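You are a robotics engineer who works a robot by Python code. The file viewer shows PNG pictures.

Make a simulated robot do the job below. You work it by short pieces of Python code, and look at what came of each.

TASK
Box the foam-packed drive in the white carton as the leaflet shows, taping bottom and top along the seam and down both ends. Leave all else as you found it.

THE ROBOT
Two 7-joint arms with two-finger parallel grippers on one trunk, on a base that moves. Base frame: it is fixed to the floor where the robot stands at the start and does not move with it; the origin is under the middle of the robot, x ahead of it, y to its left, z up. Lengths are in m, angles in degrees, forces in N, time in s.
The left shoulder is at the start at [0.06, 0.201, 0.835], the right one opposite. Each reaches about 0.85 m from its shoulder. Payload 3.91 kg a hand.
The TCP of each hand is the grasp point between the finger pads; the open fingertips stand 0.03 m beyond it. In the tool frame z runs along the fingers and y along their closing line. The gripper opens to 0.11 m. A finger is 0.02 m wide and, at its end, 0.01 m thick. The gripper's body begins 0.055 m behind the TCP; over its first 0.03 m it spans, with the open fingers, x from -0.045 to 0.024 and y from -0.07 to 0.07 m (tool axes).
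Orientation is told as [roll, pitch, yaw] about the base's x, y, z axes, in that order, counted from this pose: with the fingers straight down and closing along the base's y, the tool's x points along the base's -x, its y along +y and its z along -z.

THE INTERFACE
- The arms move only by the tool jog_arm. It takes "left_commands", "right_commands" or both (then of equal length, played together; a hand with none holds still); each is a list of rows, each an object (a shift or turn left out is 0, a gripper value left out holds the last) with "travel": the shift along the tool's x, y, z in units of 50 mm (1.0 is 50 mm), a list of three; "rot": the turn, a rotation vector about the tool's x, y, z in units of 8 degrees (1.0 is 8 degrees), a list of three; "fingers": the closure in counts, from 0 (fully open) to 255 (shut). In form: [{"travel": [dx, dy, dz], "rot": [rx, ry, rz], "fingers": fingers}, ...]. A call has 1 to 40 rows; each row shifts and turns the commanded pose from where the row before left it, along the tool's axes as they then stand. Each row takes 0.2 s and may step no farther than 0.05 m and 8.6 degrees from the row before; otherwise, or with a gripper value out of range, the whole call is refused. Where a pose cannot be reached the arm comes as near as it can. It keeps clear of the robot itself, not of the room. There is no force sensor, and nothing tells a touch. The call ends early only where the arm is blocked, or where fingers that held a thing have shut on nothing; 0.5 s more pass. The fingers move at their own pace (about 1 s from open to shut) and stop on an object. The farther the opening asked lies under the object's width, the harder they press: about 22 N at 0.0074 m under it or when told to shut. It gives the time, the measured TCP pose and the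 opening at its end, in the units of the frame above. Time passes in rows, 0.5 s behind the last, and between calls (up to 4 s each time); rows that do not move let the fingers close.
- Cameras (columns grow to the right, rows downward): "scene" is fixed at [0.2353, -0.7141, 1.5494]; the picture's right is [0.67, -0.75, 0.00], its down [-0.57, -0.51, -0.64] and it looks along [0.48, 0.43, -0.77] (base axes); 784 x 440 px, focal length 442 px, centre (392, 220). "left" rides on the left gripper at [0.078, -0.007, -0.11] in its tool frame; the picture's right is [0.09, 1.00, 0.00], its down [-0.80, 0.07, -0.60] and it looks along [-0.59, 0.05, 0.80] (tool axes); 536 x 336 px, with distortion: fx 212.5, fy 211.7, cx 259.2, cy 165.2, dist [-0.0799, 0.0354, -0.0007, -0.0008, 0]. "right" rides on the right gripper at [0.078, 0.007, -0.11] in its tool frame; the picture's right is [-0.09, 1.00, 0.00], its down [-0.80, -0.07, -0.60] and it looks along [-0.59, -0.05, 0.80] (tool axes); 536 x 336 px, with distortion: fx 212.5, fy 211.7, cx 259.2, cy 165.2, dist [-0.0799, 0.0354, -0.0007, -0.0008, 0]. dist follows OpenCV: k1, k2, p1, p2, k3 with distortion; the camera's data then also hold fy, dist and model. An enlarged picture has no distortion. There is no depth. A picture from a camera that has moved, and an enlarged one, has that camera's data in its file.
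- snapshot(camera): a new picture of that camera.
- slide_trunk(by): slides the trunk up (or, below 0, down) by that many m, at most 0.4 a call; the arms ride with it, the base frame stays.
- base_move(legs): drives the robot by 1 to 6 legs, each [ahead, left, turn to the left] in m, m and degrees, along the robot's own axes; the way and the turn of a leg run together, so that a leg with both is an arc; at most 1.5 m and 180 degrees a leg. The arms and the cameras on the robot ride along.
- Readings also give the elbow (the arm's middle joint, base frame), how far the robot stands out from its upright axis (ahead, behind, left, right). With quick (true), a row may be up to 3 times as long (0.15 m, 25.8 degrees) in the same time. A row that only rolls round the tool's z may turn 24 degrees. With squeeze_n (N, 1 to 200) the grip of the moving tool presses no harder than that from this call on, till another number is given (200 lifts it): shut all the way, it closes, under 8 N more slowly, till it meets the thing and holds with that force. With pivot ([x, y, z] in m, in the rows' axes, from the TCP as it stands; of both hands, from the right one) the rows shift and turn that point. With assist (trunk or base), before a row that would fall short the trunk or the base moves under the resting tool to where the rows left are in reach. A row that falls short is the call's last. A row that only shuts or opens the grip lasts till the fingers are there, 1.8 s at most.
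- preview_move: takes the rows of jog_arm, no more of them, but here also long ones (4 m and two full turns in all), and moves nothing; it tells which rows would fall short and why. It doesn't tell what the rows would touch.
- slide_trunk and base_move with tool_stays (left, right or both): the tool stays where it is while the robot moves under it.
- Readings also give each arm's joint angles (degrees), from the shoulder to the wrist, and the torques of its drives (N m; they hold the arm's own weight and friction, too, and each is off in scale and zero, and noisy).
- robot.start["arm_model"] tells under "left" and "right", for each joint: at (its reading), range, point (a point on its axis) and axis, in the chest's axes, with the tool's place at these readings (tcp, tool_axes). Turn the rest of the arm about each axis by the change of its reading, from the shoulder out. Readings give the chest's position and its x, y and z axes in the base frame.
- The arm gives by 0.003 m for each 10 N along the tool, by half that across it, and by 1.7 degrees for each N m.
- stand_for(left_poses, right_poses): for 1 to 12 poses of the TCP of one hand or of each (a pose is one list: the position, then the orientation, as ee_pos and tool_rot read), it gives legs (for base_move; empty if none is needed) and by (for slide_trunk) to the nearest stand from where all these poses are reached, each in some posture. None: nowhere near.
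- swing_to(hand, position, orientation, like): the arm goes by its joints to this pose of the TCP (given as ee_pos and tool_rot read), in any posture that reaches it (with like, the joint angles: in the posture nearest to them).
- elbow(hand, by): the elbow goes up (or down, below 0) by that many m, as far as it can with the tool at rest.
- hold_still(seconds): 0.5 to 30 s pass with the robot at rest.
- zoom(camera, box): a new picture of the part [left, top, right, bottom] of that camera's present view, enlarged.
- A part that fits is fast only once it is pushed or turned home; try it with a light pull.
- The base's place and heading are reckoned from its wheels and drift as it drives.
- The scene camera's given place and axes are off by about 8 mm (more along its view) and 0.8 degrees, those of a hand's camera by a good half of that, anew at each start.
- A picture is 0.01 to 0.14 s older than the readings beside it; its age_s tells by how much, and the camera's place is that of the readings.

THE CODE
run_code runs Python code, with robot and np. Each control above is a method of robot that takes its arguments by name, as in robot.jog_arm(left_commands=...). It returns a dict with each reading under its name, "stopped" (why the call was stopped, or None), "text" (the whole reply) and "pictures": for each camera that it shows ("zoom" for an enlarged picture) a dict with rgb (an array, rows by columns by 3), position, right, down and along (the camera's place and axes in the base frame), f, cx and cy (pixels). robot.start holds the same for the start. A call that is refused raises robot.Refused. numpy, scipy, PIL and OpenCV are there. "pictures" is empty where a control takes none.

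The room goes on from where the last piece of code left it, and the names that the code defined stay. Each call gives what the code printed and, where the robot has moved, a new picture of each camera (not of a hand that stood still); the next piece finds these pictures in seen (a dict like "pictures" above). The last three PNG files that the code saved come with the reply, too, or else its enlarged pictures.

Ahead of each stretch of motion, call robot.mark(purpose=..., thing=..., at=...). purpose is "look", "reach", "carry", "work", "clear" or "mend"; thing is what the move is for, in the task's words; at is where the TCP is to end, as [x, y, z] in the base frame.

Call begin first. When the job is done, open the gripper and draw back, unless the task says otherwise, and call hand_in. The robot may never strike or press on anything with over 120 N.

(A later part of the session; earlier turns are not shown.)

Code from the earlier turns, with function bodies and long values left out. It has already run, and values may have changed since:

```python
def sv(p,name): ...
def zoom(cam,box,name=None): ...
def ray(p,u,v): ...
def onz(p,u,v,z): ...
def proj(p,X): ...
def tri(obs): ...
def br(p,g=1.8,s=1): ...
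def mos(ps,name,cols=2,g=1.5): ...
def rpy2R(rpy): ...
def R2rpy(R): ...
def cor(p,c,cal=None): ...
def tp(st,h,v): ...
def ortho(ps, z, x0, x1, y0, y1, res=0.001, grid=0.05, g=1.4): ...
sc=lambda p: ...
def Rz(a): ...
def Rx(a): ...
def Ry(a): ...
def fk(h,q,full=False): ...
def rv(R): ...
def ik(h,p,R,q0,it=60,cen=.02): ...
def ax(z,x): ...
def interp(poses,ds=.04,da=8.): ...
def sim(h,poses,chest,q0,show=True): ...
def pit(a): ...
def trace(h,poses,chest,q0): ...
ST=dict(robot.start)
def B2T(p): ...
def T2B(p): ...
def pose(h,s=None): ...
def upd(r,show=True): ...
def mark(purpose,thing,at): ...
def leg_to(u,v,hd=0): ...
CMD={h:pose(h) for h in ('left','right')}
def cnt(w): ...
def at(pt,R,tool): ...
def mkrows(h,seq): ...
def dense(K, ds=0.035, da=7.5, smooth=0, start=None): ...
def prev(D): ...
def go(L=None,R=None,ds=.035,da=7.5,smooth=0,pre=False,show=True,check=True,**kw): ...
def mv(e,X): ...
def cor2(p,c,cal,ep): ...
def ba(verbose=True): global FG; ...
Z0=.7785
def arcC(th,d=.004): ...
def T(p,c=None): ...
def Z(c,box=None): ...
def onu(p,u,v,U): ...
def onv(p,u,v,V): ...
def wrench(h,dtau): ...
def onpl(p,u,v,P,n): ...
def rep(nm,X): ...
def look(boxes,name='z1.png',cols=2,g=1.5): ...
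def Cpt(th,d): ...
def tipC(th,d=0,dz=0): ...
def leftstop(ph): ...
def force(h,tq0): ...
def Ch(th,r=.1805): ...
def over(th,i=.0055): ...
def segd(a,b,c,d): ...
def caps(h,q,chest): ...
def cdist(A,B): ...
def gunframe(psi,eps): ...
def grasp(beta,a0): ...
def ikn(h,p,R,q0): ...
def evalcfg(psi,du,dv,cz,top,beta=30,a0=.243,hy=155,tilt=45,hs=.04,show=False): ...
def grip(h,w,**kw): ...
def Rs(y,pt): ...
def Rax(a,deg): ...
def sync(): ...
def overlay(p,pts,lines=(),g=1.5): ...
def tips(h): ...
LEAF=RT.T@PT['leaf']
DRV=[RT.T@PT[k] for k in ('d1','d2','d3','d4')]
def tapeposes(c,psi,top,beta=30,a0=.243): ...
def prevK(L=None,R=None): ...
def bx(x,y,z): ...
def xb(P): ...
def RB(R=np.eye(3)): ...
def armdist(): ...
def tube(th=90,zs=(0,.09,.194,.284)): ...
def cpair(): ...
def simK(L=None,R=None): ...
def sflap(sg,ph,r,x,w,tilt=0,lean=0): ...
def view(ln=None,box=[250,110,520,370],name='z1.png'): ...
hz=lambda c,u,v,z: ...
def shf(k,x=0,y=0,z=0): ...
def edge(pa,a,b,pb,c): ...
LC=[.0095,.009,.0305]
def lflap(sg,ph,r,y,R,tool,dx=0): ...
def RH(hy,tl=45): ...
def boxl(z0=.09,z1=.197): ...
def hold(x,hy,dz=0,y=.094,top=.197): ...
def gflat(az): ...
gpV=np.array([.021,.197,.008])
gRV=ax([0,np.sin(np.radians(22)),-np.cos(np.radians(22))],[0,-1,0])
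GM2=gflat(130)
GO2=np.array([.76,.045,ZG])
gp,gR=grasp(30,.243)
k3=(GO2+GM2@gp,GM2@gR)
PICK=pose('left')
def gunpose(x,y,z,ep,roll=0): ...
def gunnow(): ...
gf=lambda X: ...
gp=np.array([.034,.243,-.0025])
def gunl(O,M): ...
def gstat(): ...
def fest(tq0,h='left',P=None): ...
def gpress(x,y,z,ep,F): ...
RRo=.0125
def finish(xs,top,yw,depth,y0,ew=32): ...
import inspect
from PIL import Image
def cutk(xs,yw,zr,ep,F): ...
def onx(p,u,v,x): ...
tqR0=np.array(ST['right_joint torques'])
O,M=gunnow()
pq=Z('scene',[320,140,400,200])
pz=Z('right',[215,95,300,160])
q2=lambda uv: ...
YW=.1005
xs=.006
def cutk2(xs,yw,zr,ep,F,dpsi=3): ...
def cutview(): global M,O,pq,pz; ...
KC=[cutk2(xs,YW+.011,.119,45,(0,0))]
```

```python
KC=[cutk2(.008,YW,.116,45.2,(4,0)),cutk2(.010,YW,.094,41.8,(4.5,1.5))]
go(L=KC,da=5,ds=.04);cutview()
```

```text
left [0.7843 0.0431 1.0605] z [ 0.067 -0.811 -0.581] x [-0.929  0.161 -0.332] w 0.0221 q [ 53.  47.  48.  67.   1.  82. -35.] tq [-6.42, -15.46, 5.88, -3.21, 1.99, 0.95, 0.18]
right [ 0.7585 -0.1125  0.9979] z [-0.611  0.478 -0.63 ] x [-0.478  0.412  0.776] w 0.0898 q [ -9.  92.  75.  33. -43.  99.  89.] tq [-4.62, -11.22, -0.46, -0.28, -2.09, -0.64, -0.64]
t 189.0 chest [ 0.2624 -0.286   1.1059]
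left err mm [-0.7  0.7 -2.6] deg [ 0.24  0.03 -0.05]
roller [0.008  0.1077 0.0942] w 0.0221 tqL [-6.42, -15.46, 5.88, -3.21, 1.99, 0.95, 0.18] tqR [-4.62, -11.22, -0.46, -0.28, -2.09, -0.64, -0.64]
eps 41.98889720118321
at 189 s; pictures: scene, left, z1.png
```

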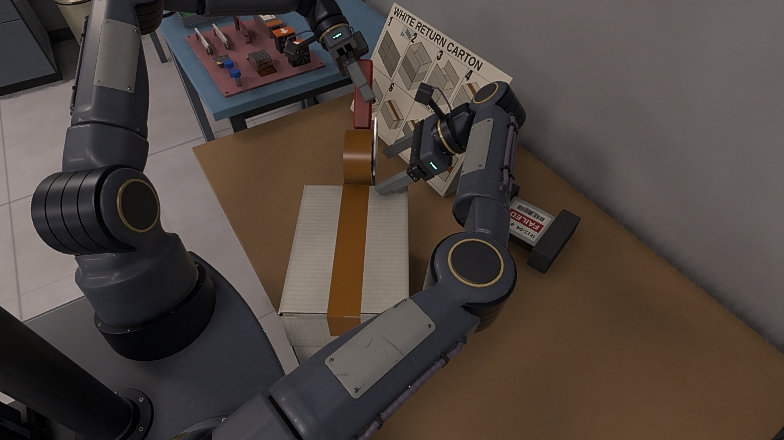

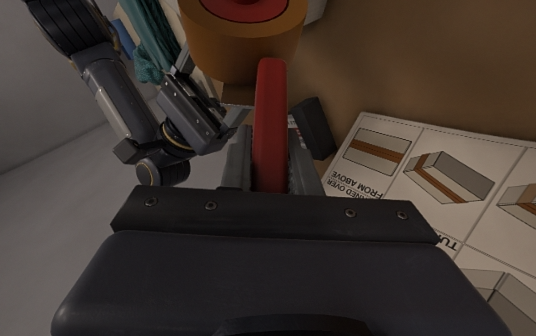

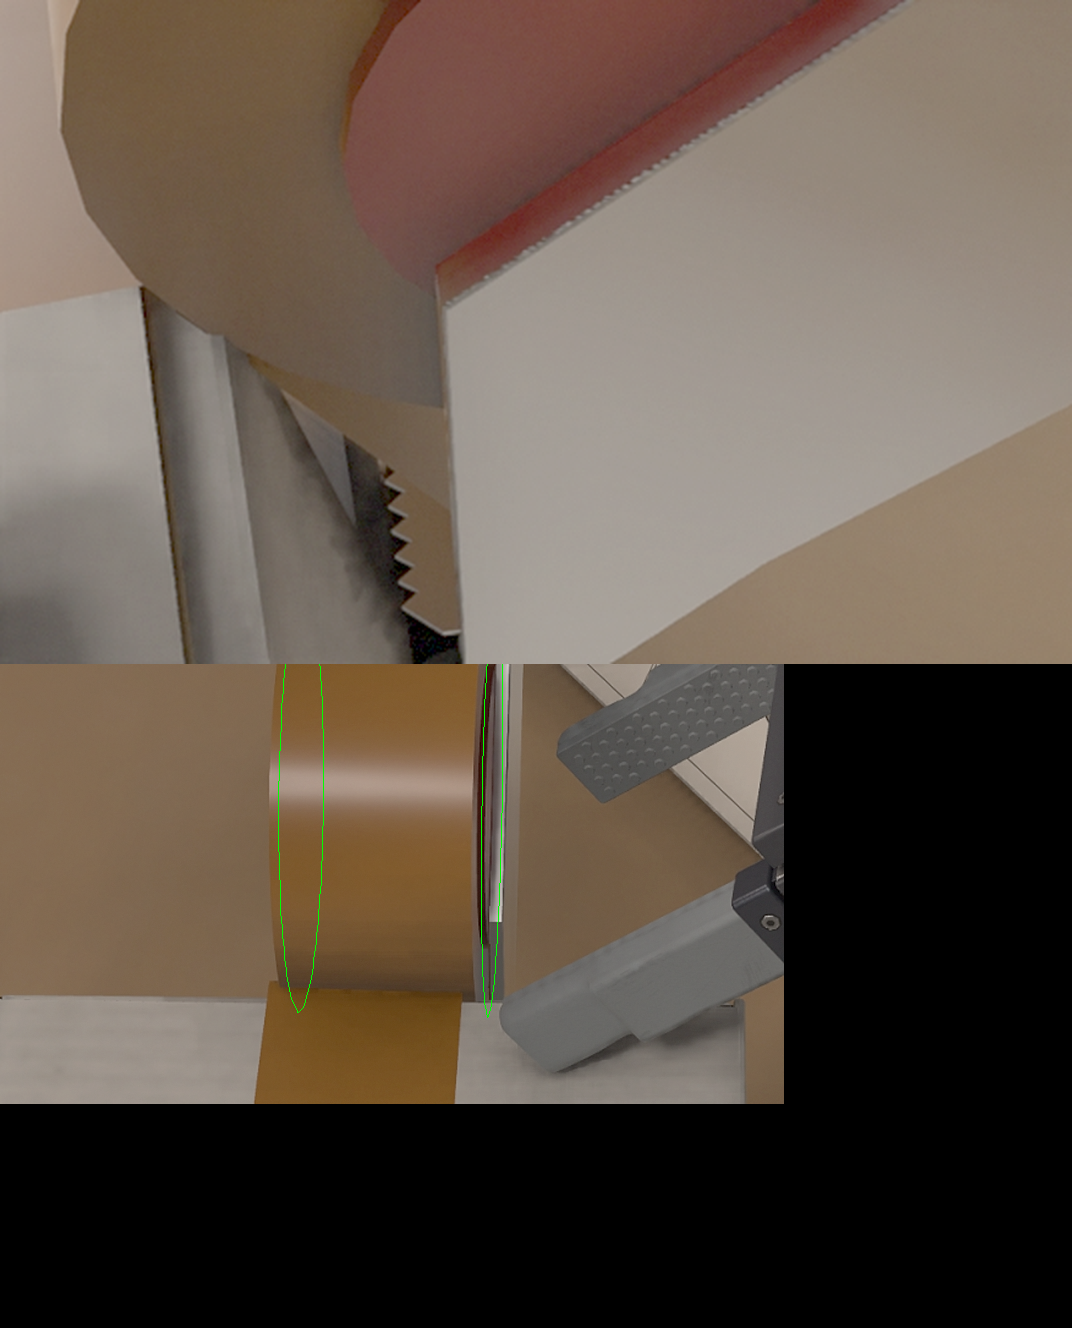

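```python
KC=[cutk2(.008,YW+.016,.112,45,(0,0))]
go(L=KC,da=5,ds=.015);cutview()
```

```text
left [0.7913 0.0519 1.0851] z [ 0.077 -0.789 -0.61 ] x [-0.922  0.177 -0.345] w 0.0221 q [ 51.  46.  48.  64.   0.  85. -34.] tq [-4.64, -17.5, 6.21, -5.07, 1.99, 0.33, -0.02]
right [ 0.7584 -0.1127  0.9979] z [-0.613  0.478 -0.629] x [-0.478  0.409  0.777] w 0.0898 q [ -9.  92.  75.  33. -43.  99.  89.] tq [-5.0, -11.47, -0.65, -0.43, -2.14, -0.57, -0.62]
t 189.8 chest [ 0.2623 -0.2862  1.1058]
left err mm [ 1.1 -0.7 -1.3] deg [-0.27  0.57 -0.2 ]
roller [0.0071 0.1272 0.1121] w 0.0221 tqL [-4.64, -17.5, 6.21, -5.07, 1.99, 0.33, -0.02] tqR [-5.0, -11.47, -0.65, -0.43, -2.14, -0.57, -0.62]
eps 44.466628278314005
at 190 s; pictures: scene, left, z1.png
```

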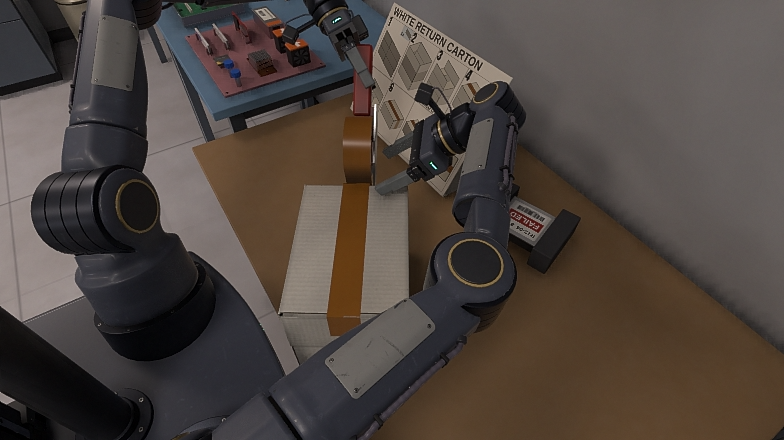

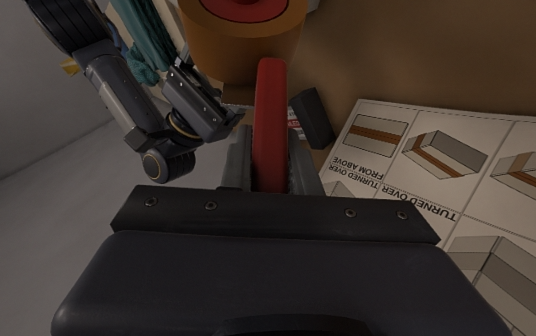

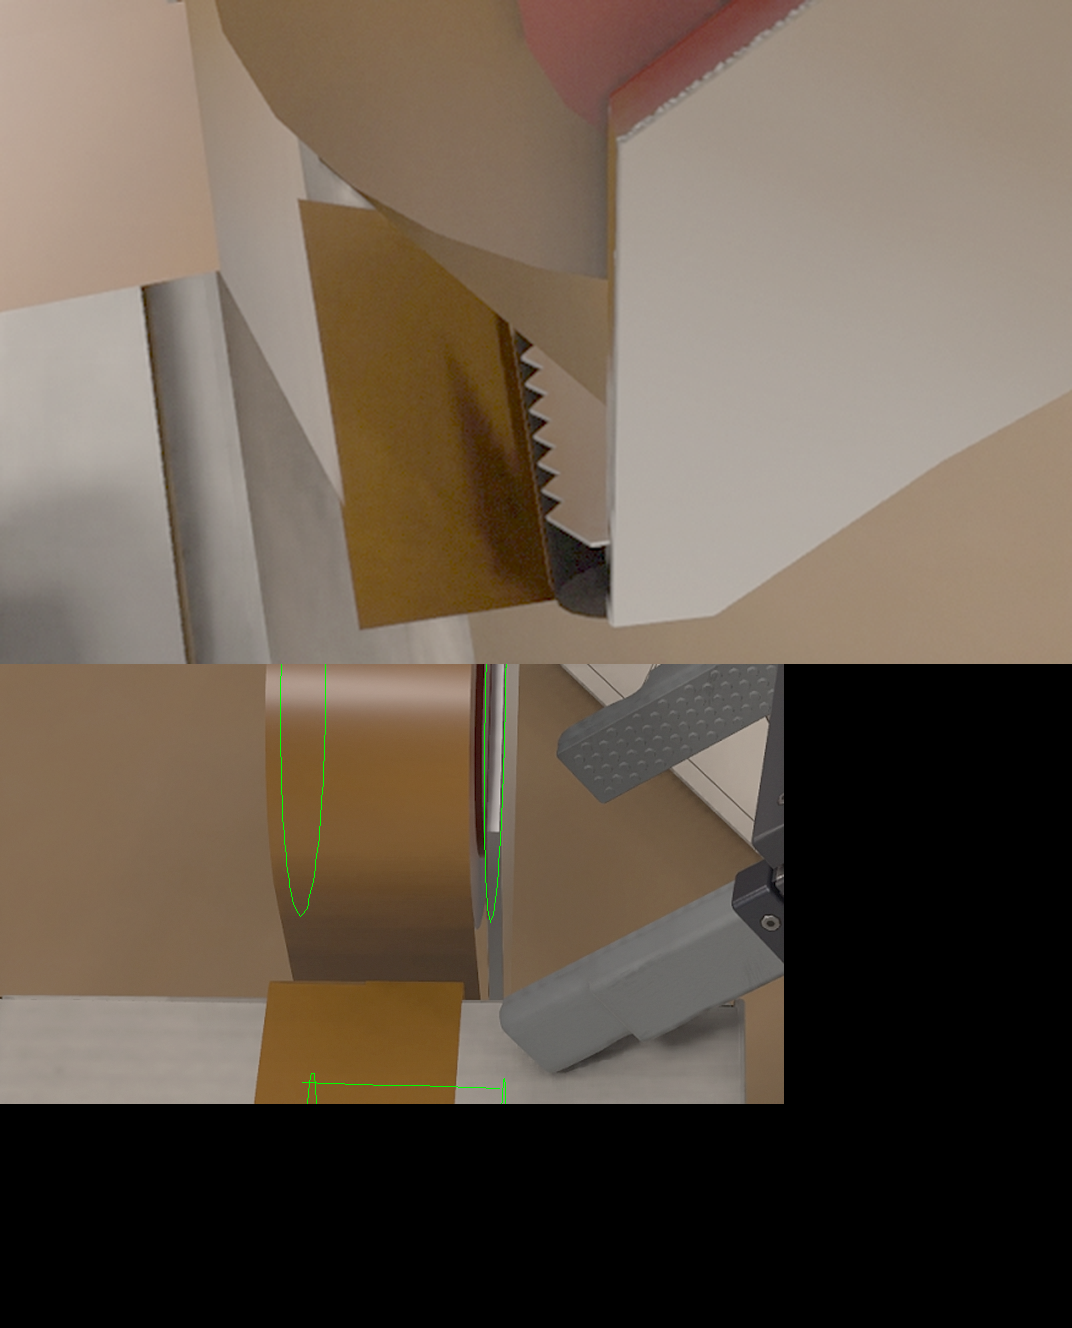

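```python
YW=.0992
KR=[hold(.061,177,-.0155,y=.174)]
KC=[cutk2(.006,YW+.002,.141,50,(0,0))]
mark('work','cut the bottom tape',KC[-1][0]);go(L=KC,R=KR,da=5,ds=.02,show=False)
print('hold force',fest(tqR0,'right',tips('right')[0]));tqC=np.array(ST['left_joint torques'])
KC=[cutk2(.006,YW,.139,50,(8,1.5)),cutk2(.006,YW,.129,50,(15,3))]
go(L=KC,da=5,ds=.008);cutview();print(fest(tqC,P=O+M@[.0267,.01,0]))
```

```text
left err mm [ 0.3 -0.3 -4.2] deg [-0.32  0.3   0.04]
right err mm [-2.8  1.4 10. ] deg [-0.63  2.49  0.11]
hold force [ 0.265  -0.3392 28.9253]
left [0.7579 0.0108 1.1325] z [ 0.148 -0.719 -0.679] x [-0.892  0.199 -0.405] w 0.0245 q [ 55.  32.  53.  79.   2.  75. -33.] tq [-7.92, -8.83, 5.4, 2.76, 2.32, 3.55, 0.59]
right [ 0.7565 -0.1124  0.9983] z [-0.625  0.472 -0.621] x [-0.466  0.413  0.783] w 0.0901 q [-10.  93.  75.  32. -42. 100.  89.] tq [-2.67, -6.99, -3.61, -0.13, -4.24, -1.46, -0.98]
t 192.3 chest [ 0.2627 -0.2835  1.1057]
left err mm [3.1 7.5 3.2] deg [ 1.58 -1.77  0.92]
roller [0.0087 0.1024 0.141 ] w 0.0245 tqL [-7.92, -8.83, 5.4, 2.76, 2.32, 3.55, 0.59] tqR [-2.67, -6.99, -3.61, -0.13, -4.24, -1.46, -0.98]
eps 52.2761073828724
[-0.2057 16.7584 13.856 ]
at 192 s; pictures: scene, left, z1.png
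```

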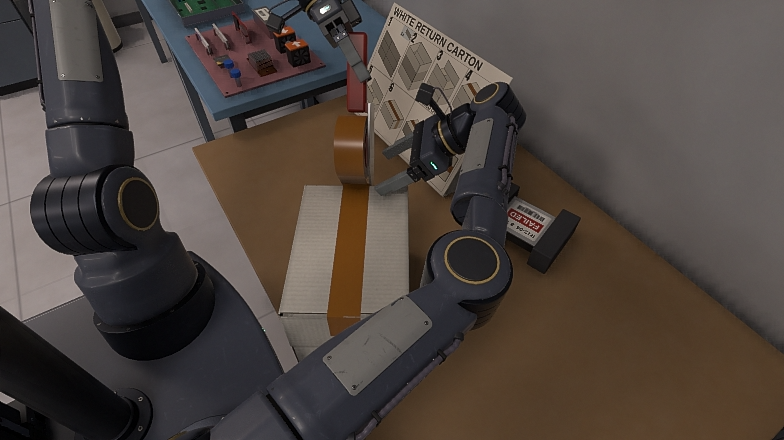

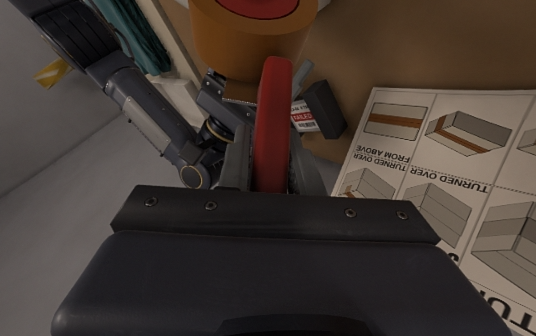

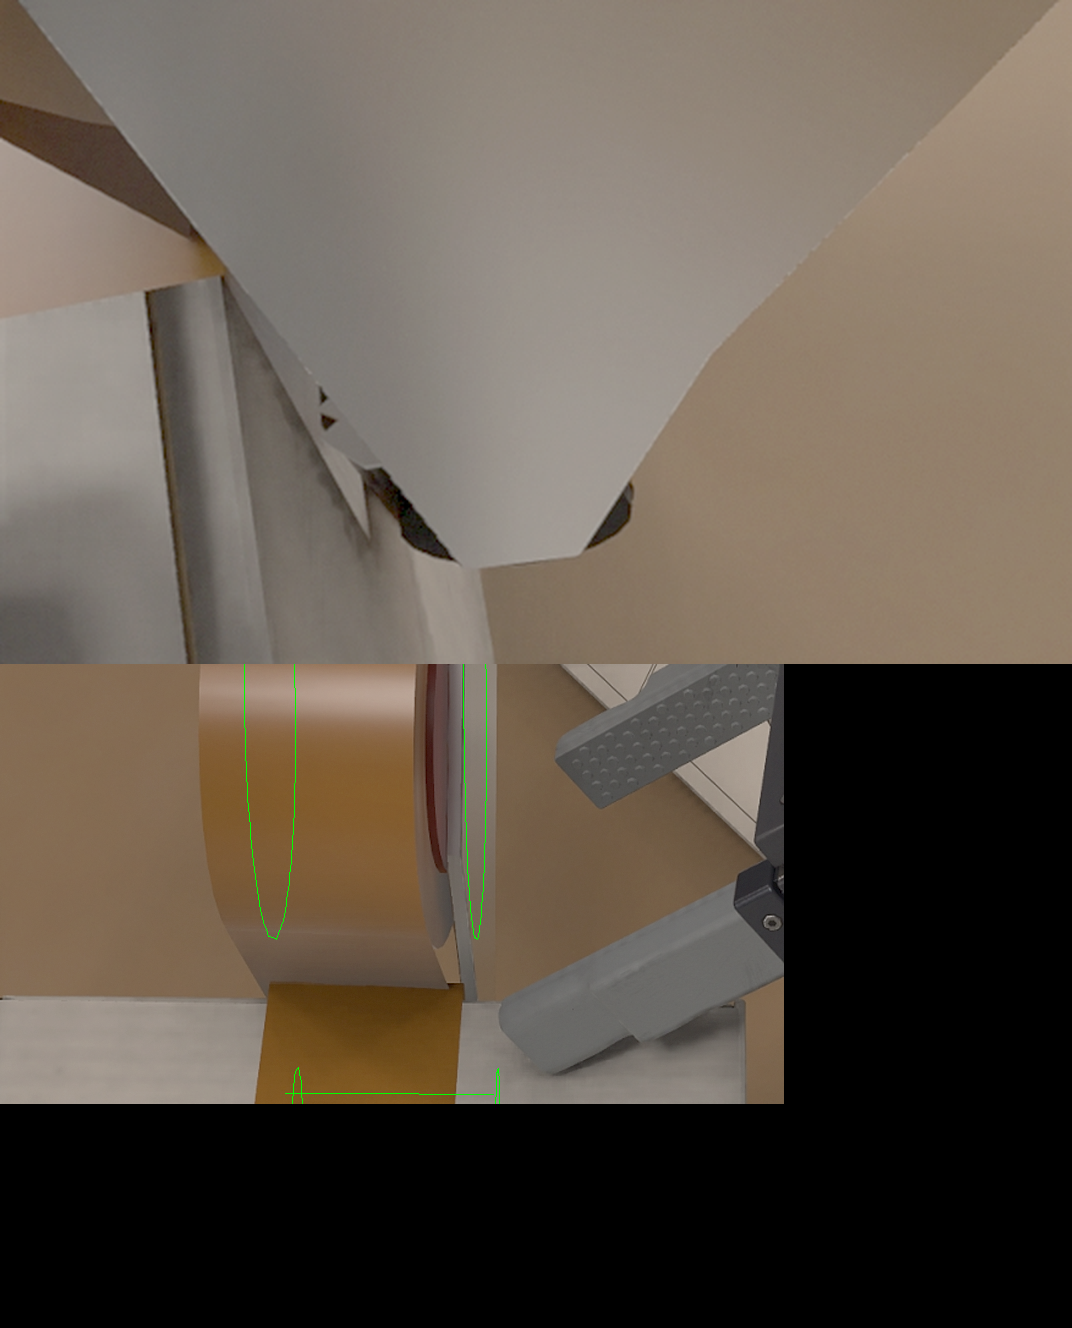

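```python
KC=[cutk2(.006,YW+.018,.143,47,(0,0))]
mark('clear','tape gun',KC[-1][0]);go(L=KC,da=5,ds=.02);cutview()
```

```text
left [0.785  0.0474 1.1212] z [ 0.096 -0.768 -0.633] x [-0.915  0.182 -0.36 ] w 0.023 q [ 51.  41.  49.  64.   1.  86. -32.] tq [-4.66, -17.82, 6.02, -5.64, 1.96, 0.27, 0.0]
right [ 0.7573 -0.1141  0.9978] z [-0.623  0.475 -0.621] x [-0.465  0.414  0.783] w 0.0901 q [-10.  93.  75.  32. -42. 100.  89.] tq [-3.27, -7.0, -3.45, -0.29, -4.11, -1.35, -1.01]
t 193.4 chest [ 0.2626 -0.2839  1.106 ]
left err mm [-0.3 -1.3 -1.3] deg [-0.1   0.38  0.19]
roller [0.0055 0.1276 0.1425] w 0.023 tqL [-4.66, -17.82, 6.02, -5.64, 1.96, 0.27, 0.0] tqR [-3.27, -7.0, -3.45, -0.29, -4.11, -1.35, -1.01]
eps 46.71274396348446
at 193 s; pictures: scene, left, z1.png
```

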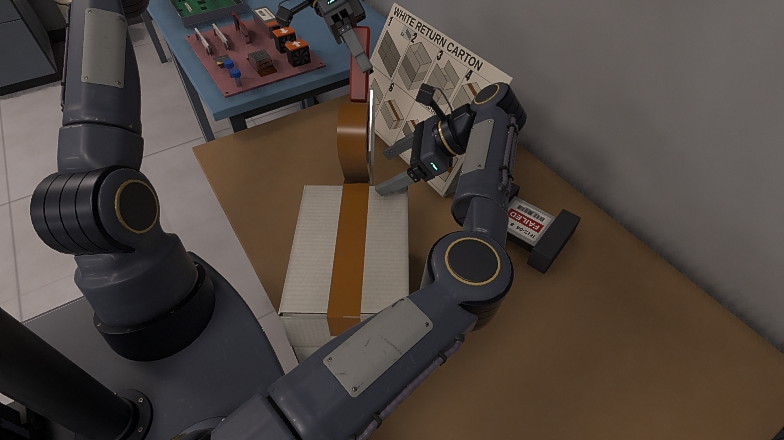

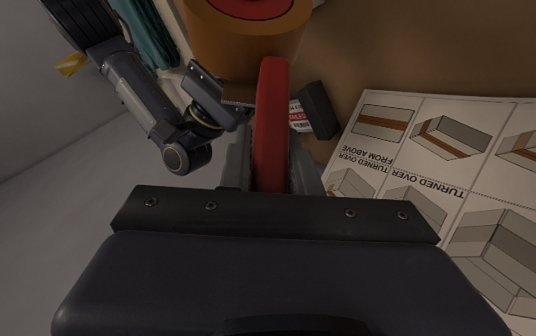

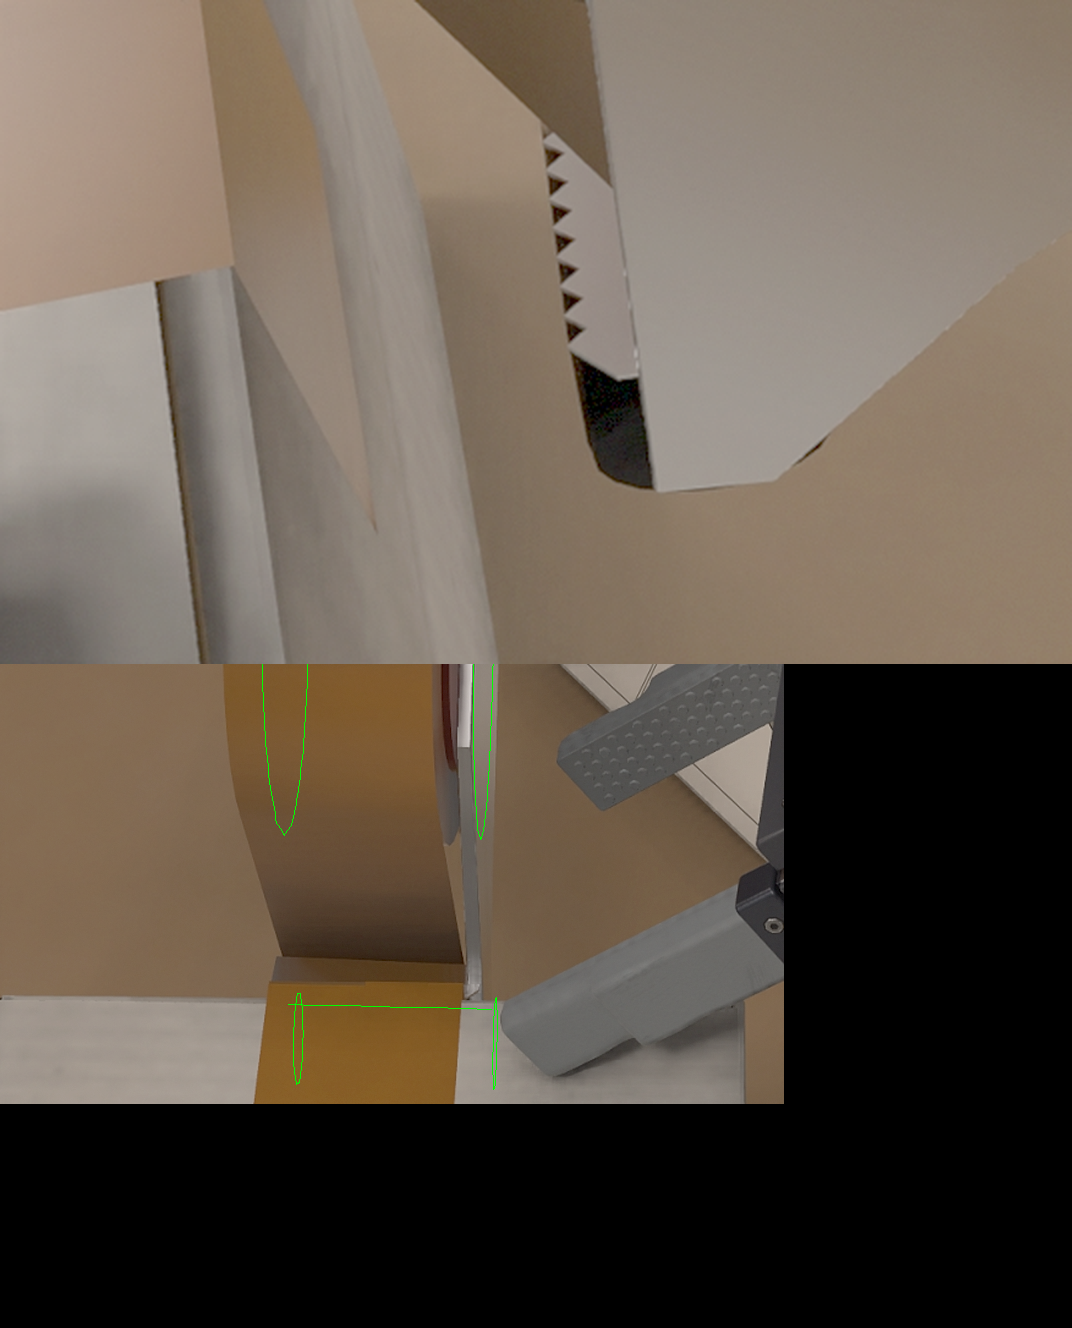

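```python
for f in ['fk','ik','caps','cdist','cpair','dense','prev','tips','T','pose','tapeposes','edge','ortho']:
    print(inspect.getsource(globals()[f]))
print({k:v for k,v in ST.items() if k!='text'})
print(k3,PICK,GO2,GM2,gp,gR,gpV,gRV,LC,RRo,DRV,LEAF)
for h in CMD: print([j['range'] for j in robot.start['arm_model'][h]['joints']] if 'joints' in robot.start['arm_model'][h] else robot.start['arm_model'][h])
```

```text
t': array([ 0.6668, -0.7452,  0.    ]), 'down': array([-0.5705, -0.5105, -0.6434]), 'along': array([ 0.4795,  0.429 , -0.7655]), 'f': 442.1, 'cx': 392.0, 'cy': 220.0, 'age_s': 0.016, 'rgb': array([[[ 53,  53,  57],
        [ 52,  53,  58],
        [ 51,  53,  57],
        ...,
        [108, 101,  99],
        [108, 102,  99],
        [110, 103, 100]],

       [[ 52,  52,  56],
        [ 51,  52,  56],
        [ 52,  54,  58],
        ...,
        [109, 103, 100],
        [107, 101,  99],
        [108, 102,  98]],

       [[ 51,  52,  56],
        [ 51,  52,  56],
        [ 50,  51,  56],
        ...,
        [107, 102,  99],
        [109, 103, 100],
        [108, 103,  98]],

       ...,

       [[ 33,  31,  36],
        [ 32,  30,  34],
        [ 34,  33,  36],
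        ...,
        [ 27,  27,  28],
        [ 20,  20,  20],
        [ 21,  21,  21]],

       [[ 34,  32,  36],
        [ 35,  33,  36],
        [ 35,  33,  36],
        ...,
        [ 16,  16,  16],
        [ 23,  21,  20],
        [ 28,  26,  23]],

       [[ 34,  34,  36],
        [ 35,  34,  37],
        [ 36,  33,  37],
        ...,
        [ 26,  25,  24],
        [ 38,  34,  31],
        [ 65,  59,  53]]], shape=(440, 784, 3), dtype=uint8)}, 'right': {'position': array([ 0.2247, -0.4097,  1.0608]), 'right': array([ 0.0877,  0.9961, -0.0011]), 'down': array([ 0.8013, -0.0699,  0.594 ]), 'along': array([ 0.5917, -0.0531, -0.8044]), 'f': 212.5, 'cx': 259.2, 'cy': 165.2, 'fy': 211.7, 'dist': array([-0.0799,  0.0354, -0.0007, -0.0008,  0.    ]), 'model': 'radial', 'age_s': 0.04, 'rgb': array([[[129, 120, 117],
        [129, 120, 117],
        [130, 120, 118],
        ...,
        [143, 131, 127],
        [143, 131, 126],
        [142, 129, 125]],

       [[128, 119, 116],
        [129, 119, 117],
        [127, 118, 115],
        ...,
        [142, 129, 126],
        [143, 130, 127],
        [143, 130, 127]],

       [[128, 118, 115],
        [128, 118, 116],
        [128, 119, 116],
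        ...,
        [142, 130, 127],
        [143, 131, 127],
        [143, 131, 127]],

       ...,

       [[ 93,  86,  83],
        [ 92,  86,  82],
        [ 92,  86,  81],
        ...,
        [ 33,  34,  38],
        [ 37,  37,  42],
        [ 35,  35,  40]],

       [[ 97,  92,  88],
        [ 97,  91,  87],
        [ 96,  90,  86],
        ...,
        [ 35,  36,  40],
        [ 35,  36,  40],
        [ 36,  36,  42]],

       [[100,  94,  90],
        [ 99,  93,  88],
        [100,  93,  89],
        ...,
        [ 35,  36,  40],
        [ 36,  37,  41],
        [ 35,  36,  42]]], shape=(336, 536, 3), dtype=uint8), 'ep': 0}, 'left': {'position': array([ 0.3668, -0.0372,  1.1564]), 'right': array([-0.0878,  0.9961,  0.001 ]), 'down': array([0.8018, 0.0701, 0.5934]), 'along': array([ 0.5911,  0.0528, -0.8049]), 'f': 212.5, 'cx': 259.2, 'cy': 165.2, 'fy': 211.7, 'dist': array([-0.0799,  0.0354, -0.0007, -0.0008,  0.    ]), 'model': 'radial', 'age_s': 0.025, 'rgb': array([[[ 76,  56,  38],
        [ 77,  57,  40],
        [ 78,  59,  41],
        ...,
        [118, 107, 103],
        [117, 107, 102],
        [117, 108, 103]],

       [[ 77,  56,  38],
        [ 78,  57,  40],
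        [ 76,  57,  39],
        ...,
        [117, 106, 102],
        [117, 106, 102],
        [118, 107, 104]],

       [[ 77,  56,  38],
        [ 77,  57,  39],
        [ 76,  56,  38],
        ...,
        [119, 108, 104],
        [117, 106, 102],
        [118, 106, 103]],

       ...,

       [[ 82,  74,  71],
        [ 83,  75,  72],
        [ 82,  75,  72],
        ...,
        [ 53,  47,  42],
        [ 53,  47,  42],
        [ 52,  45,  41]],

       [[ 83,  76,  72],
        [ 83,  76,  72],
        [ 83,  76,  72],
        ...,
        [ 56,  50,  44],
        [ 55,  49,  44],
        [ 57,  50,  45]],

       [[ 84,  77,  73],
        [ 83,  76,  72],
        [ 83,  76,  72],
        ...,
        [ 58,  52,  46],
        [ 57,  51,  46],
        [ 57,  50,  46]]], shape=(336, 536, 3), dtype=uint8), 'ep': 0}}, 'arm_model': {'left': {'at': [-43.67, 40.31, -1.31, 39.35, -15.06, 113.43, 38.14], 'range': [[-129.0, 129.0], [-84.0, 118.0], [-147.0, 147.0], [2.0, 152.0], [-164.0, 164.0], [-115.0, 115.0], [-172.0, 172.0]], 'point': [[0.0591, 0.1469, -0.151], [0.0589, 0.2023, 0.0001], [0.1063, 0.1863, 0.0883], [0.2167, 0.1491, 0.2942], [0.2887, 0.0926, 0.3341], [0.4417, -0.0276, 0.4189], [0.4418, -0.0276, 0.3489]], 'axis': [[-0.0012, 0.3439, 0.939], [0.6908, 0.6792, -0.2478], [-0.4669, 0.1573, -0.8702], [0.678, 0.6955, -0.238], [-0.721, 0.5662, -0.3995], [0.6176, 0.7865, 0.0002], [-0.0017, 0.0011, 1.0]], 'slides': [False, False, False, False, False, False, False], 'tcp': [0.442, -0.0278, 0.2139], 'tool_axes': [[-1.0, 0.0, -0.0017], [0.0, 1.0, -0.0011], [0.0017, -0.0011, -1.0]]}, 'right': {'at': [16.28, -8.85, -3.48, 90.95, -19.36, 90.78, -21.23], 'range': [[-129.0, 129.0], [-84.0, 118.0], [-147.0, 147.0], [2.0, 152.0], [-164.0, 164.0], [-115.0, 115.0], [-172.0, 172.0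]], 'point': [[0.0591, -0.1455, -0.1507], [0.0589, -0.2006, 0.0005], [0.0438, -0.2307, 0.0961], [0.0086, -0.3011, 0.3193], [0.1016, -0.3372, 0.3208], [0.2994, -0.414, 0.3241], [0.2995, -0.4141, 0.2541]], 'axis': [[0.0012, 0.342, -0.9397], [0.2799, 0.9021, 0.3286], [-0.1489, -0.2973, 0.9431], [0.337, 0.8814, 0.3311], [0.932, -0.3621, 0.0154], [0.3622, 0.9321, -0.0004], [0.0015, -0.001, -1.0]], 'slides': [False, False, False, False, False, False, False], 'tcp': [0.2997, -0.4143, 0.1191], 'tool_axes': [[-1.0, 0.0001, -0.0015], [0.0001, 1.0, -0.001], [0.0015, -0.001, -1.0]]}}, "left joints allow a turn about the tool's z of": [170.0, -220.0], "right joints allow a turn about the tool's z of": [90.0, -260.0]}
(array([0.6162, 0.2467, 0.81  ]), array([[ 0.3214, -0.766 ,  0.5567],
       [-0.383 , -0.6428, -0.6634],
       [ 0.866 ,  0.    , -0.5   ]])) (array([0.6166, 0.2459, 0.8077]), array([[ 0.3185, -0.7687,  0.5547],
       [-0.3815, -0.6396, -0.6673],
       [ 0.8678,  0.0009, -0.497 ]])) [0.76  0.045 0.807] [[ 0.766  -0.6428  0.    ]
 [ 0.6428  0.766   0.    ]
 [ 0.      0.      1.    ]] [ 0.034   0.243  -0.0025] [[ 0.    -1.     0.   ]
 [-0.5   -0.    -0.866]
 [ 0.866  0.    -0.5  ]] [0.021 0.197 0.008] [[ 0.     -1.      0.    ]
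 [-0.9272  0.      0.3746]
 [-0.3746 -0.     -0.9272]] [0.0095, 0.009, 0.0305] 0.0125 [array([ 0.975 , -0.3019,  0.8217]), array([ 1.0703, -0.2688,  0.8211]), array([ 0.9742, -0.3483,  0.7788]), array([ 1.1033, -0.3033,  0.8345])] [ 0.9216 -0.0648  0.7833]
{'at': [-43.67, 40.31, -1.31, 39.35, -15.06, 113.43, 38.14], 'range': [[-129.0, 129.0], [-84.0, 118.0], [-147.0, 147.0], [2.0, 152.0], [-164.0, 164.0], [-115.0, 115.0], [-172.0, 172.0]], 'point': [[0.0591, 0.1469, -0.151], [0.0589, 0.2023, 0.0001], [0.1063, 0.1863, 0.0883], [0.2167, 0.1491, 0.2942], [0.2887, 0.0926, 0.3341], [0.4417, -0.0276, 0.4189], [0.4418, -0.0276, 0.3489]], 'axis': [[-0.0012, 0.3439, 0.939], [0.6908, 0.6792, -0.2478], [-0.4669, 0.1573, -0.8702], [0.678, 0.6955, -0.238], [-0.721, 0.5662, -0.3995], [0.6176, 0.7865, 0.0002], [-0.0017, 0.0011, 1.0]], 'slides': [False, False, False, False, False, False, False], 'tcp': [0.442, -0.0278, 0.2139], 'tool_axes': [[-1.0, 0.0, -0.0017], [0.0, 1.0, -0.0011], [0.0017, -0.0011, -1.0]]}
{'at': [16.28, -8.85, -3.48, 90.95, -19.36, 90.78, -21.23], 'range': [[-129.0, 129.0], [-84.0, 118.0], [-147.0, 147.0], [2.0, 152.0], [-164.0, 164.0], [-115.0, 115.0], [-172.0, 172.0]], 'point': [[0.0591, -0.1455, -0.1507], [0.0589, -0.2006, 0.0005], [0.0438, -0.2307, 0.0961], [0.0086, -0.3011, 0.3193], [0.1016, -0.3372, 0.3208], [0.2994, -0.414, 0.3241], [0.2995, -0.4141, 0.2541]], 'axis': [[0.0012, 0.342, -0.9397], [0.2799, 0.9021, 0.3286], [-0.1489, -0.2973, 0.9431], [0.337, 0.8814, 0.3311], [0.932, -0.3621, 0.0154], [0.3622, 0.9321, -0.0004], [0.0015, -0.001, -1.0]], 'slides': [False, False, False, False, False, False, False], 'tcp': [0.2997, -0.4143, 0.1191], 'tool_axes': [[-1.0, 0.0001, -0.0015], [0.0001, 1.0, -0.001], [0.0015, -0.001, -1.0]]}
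at 193 s; pictures: none, as the robot has not moved
```

```python
O,M=gunnow()
ps=[Z('scene',[300,20,420,200]),Z('left',[150,0,350,130]),Z('right',[160,0,480,200]),Z('scene',[260,170,440,380])]
mos([overlay(p,[],gunl(O,M)) for p in ps],'z2.png')
```

```text
at 193 s; pictures: z2.png
```

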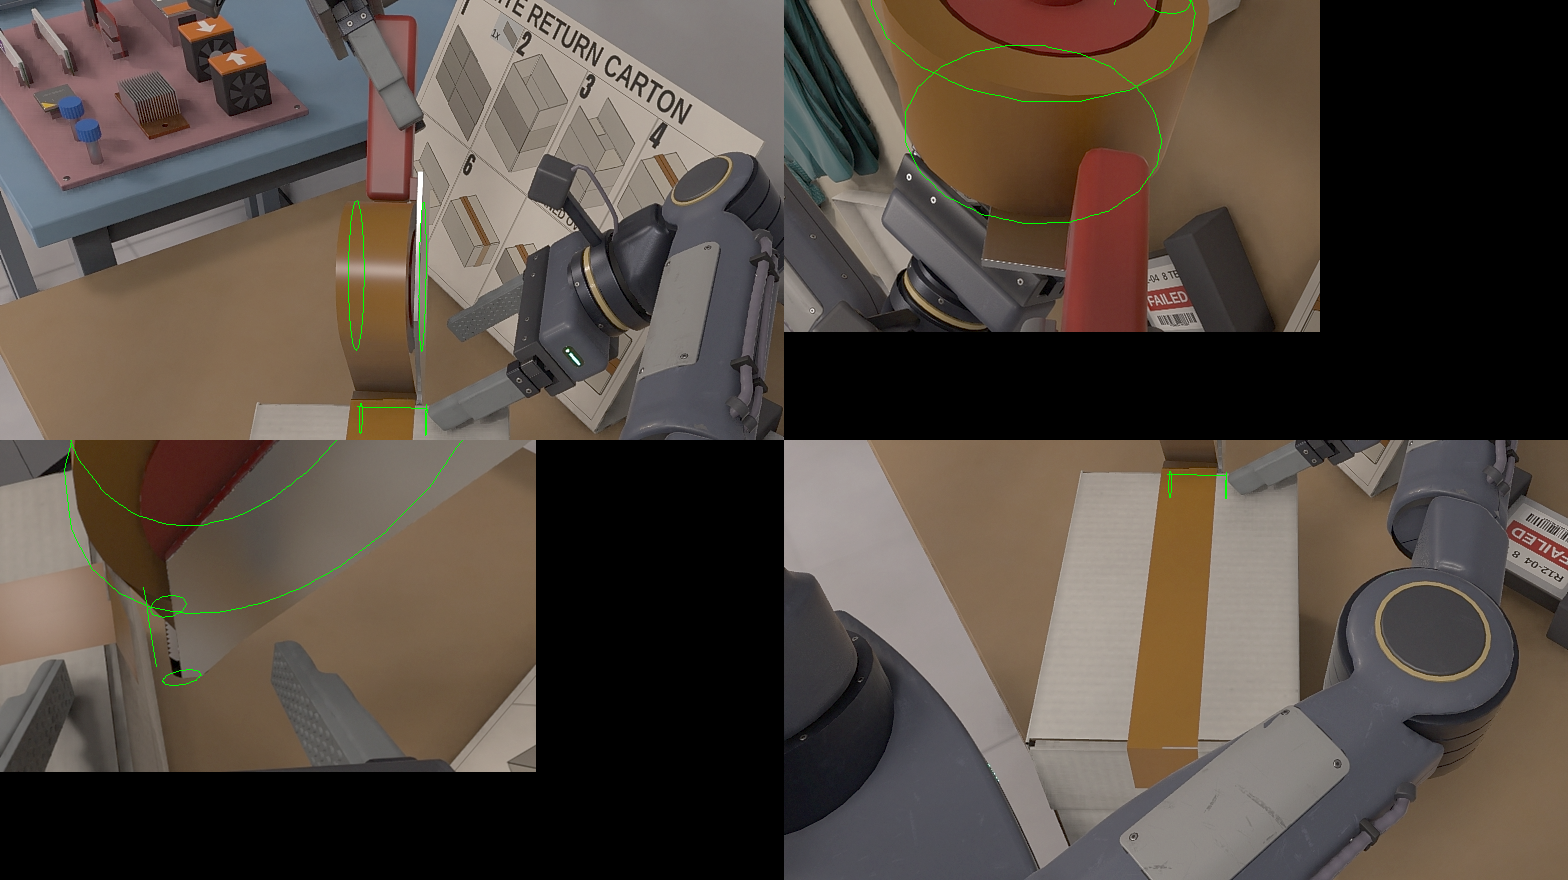

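```python
p=ps[3]
A=onz(p,298,31,Z0+.193);B=onz(p,243,300,Z0+.193);C=onz(p,404,28,Z0+.1935);D=onz(p,379,308,Z0+.1935);E=onz(p,514,35,Z0+.193);F=onz(p,515,260,Z0+.193)
print([xb(X) for X in (A,B,C,D,E,F)]);print([np.degrees(np.arctan2(*(X-Y)[1::-1]))-90 for X,Y in ((A,B),(C,D),(E,F))],(C+D)/2,np.linalg.norm(C-D))
def flipk(sg,C,psi,rho,tilt,gap=0,w=.09):
    Bm=Rz(psi)@Ry(rho);t=np.radians(tilt)
    R=ax([0,-sg*np.cos(t),-np.sin(t)],[0,-sg*np.sin(t),np.cos(t)]);s=np.sign(tilt)*.0075
    P=np.array([0,sg*(.132+gap+.0025),s+.0025*t])
    return np.array(C)+Bm@(P-R@[s,0,.029]),Bm@R,w
def solveK(h,K,ch,hd=0,q0=None):
    q=np.array(ST[h+'_joint angles'] if q0 is None else q0,float);o=[]
    for k in K:
        q,e,el=ik(h,Rz(-hd)@(k[0]-ch),Rz(-hd)@k[1],q,40);o.append((np.round(q).astype(int).tolist(),round(e*1e3,1),(Rz(hd)@el+ch).round(2).tolist()))
    return o
C0=np.r_[((C+D)/2)[:2],Z0+.1266]
for ch,hd in (((.263,-.285,1.14),0),((.2,-.285,1.14),0),((.2,-.2,1.14),-15),((.19,-.1,1.1),-25)):
  for tl in (15,30,45):
    print(ch,hd,tl,solveK('left',[flipk(1,C0,-33,0,tl)],np.array(ch),hd),solveK('right',[flipk(-1,C0,-33,0,tl)],np.array(ch),hd,[-30,30,-30,120,0,60,60]))
```

```text
[array([-0.088 ,  0.0875,  0.193 ]), array([-0.074 , -0.1694,  0.193 ]), array([0.0023, 0.0982, 0.1935]), array([ 0.019 , -0.1684,  0.1935]), array([0.0973, 0.0982, 0.193 ]), array([ 0.1089, -0.1236,  0.193 ])]
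[np.float64(-32.877598840141395), np.float64(-32.420061500746435), np.float64(-33.015265169896495)] [ 0.6138 -0.2047  0.972 ] 0.2671525206768658
(0.263, -0.285, 1.14) 0 15 [([35, 71, 20, 64, 9, 98, 42], np.float64(0.0), [0.58, 0.13, 1.18])] [([42, 76, 1, 145, 110, 64, -59], np.float64(0.0), [0.57, -0.72, 1.14])]
(0.263, -0.285, 1.14) 0 30 [([33, 62, 19, 74, 3, 85, 44], np.float64(0.0), [0.57, 0.12, 1.23])] [([21, 66, -2, 152, 134, 67, -54], np.float64(2.8), [0.61, -0.63, 1.23])]
(0.263, -0.285, 1.14) 0 45 [([29, 53, 18, 84, -3, 72, 48], np.float64(0.0), [0.56, 0.11, 1.28])] [([-14, 53, -13, 152, 150, 58, -30], np.float64(25.6), [0.58, -0.5, 1.35])]
(0.2, -0.285, 1.14) 0 15 [([30, 81, 23, 42, 9, 109, 48], np.float64(0.0), [0.55, 0.09, 1.13])] [([35, 69, 7, 138, 113, 59, -44], np.float64(0.0), [0.52, -0.7, 1.19])]
(0.2, -0.285, 1.14) 0 30 [([28, 70, 19, 55, 4, 95, 47], np.float64(0.0), [0.54, 0.1, 1.2])] [([18, 57, 3, 143, 133, 54, -39], np.float64(0.0), [0.53, -0.63, 1.29])]
(0.2, -0.285, 1.14) 0 45 [([25, 61, 17, 67, -2, 81, 50], np.float64(0.0), [0.53, 0.09, 1.25])] [([-11, 46, -11, 144, 142, 43, -21], np.float64(0.0), [0.5, -0.52, 1.38])]
(0.2, -0.2, 1.14) -15 15 [([43, 68, 21, 66, 14, 92, 43], np.float64(0.0), [0.59, 0.16, 1.18])] [([32, 63, 9, 127, 91, 48, -18], np.float64(0.0), [0.4, -0.67, 1.23])]
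(0.2, -0.2, 1.14) -15 30 [([40, 59, 19, 76, 9, 80, 45], np.float64(0.0), [0.58, 0.15, 1.24])] [([25, 53, 12, 132, 104, 33, -19], np.float64(0.0), [0.39, -0.64, 1.29])]
(0.2, -0.2, 1.14) -15 45 [([36, 51, 17, 85, 3, 67, 50], np.float64(0.0), [0.57, 0.14, 1.29])] [([12, 44, 11, 134, 117, 19, -16], np.float64(0.0), [0.39, -0.59, 1.35])]
(0.19, -0.1, 1.1) -25 15 [([47, 60, 23, 79, 21, 82, 45], np.float64(0.0), [0.62, 0.21, 1.19])] [([19, 53, -1, 114, 72, 59, 11], np.float64(0.0), [0.32, -0.55, 1.26])]
(0.19, -0.1, 1.1) -25 30 [([43, 51, 21, 86, 16, 72, 50], np.float64(0.0), [0.6, 0.2, 1.24])] [([11, 44, -3, 118, 69, 46, 21], np.float64(0.0), [0.31, -0.52, 1.31])]
(0.19, -0.1, 1.1) -25 45 [([37, 43, 19, 92, 9, 62, 57], np.float64(0.0), [0.59, 0.18, 1.29])] [([-1, 38, -7, 119, 60, 34, 39], np.float64(0.0), [0.31, -0.47, 1.35])]
at 193 s; pictures: none, as the robot has not moved
```

```python
from scipy.spatial.transform import Rotation as Rot
def slerp(A,B,s): return A@Rot.from_rotvec(rv(A.T@B)*s).as_matrix()
O,M=gunnow();GO3=np.array([.745,.06,.806]);GM3=gflat(130)@Ry(0)
GM3t=GM3@Ry(2.0)   # hand turned so that the twisted gun lies flat
print('b axis z',GM3t[:,0])
def gk(Op,Mp): return Op+Mp@gp,Mp@gR
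KL=[gk(O+(GO3+[0,0,.02]-O)*[a,a,b],slerp(M,GM3t,s)) for a,b,s in ((.35,.05,.25),(.65,.25,.5),(.88,.6,.78),(1,1,1))]+[gk(GO3-[0,0,-.001],GM3t)]
print([k[0] for k in KL])
CH1=np.array([.19,-.12,1.106]);HD1=-24;ch0=B2T(ST['chest position'])
def tonow(k,ch=None,hd=None):
    ch=CH1 if ch is None else ch;hd=HD1 if hd is None else hd
    return (ch0+Rz(.5-hd)@(k[0]-ch),Rz(.5-hd)@k[1])+tuple(k[2:])
def flipk(sg,C,psi,rho,tilt,gap=0,gam=25,w=.085):
    Bm=Rz(psi)@Ry(rho+gam);t=np.radians(tilt)
    R=ax([0,-sg*np.cos(t),-np.sin(t)],[0,-sg*np.sin(t),np.cos(t)]);s=np.sign(tilt)*.0075
    P=np.array([0,sg*(.132+gap+.0025),s+.0025*t])
    return np.array(C)+Bm@(P-R@[s,0,.029]),Bm@R,w
C0=np.array([.6138,-.2047,Z0+.130]);C1=np.array([.675,-.215,Z0+.063])
def flippath(sg,gap=-.003,gam=25):
    K=[]
    for s,zz,rho,tl in ((0,.130,0,25),(.05,.15,-5,25),(.2,.175,-30,22),(.4,.18,-60,15),(.6,.17,-90,5),(.8,.15,-120,-8),(.95,.125,-150,-20),(1,.085,-175,-28),(1,.063,-180,-28)):
        c=C0+(C1-C0)*s;c[2]=Z0+zz;K.append(flipk(sg,c,-32.9+s*1.9,rho,tl,gap,gam))
    return K
preR=flipk(-1,C0,-32.9,0,25,.07);preL=flipk(1,C0,-32.9,0,25,.05)
KR=[hold(.075,177,.015,y=.16)+(.085,),hold(.13,160,.01,y=.0),hold(.16,135,-.02,y=-.14),tonow(preR),None]
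print([k[0] for k in KR if k]);go(L=KL,R=KR,pre=True);simK(L=KL,R=KR)
for z in (1.106,1.03):
  CH1[2]=z
  print(prevK(L=KL+[tonow(preL)]+[tonow(k) for k in flippath(1)],R=KR[:4]+[KR[3],tonow(preR)]+[tonow(k) for k in flippath(-1)]))
  for h,K in (('left',KL+[tonow(preL)]+[tonow(k) for k in flippath(1)]),('right',KR[:4]+[tonow(k) for k in flippath(-1)])):
    for o in solveK(h,K,ch0)[-9::2]: print(h,o)
CH1[2]=1.106
```

```text
b axis z [ 0.7656  0.6424 -0.0349]
[array([0.808 , 0.1624, 1.0481]), array([0.7749, 0.2486, 0.9561]), array([0.6899, 0.2845, 0.8679]), array([0.6148, 0.2679, 0.8223]), array([0.6148, 0.2679, 0.8033])]
[array([ 0.7631, -0.1336,  1.0174]), array([ 0.7   , -0.2882,  1.0124]), array([ 0.6273, -0.4021,  0.9824]), array([ 0.6551, -0.4175,  0.9212])]
22 rows / 1 : every row is in reach
dist [0.155 0.193 0.237 0.273 0.273 0.273 0.273 0.273 0.273 0.273 0.273 0.273 0.273 0.273 0.273] {'left': array([83., 65., 24., 62., 22., 73., 46.]), 'right': array([ 73.,  83.,  73., 109., -38.,  55., 125.])}
every row is in reach
left ([43, 60, 24, 73, 10, 88, 75], np.float64(0.0), [0.54, 0.16, 1.2])
left ([53, 53, 35, 83, 13, 78, 51], np.float64(0.0), [0.48, 0.19, 1.22])
left ([62, 73, 52, 72, 8, 86, -2], np.float64(0.0), [0.47, 0.22, 1.1])
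left ([46, 84, 56, 43, -12, 110, -59], np.float64(0.0), [0.55, 0.16, 1.06])
left ([50, 83, 56, 51, -23, 96, -89], np.float64(0.0), [0.54, 0.17, 1.06])
right ([60, 79, 64, 110, -32, 39, 124], np.float64(0.0), [0.49, -0.78, 1.07])
right ([63, 75, 69, 120, -41, 25, 111], np.float64(0.0), [0.47, -0.79, 1.09])
right ([71, 106, 77, 111, -48, 38, 41], np.float64(0.0), [0.42, -0.74, 0.91])
right ([55, 103, 80, 87, -42, 65, -27], np.float64(0.0), [0.51, -0.71, 0.94])
right ([54, 99, 73, 90, -53, 57, -50], np.float64(0.0), [0.52, -0.72, 0.96])
every row is in reach
left ([43, 51, 28, 76, 13, 92, 80], np.float64(0.0), [0.51, 0.16, 1.24])
left ([53, 44, 38, 84, 17, 83, 56], np.float64(0.0), [0.46, 0.18, 1.27])
left ([63, 64, 55, 77, 14, 86, 2], np.float64(0.0), [0.46, 0.22, 1.15])
left ([48, 77, 62, 50, -9, 110, -51], np.float64(0.0), [0.54, 0.17, 1.09])
left ([51, 76, 62, 57, -21, 97, -82], np.float64(0.0), [0.53, 0.19, 1.1])
right ([59, 70, 71, 113, -25, 41, 130], np.float64(0.0), [0.49, -0.78, 1.12])
right ([62, 65, 78, 121, -33, 28, 116], np.float64(0.0), [0.47, -0.79, 1.15])
right ([68, 100, 86, 116, -51, 36, 56], np.float64(0.0), [0.45, -0.75, 0.95])
right ([53, 101, 91, 92, -45, 68, -14], np.float64(0.0), [0.52, -0.71, 0.95])
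right ([53, 97, 83, 95, -56, 62, -37], np.float64(0.0), [0.52, -0.72, 0.98])
at 193 s; pictures: scene
```

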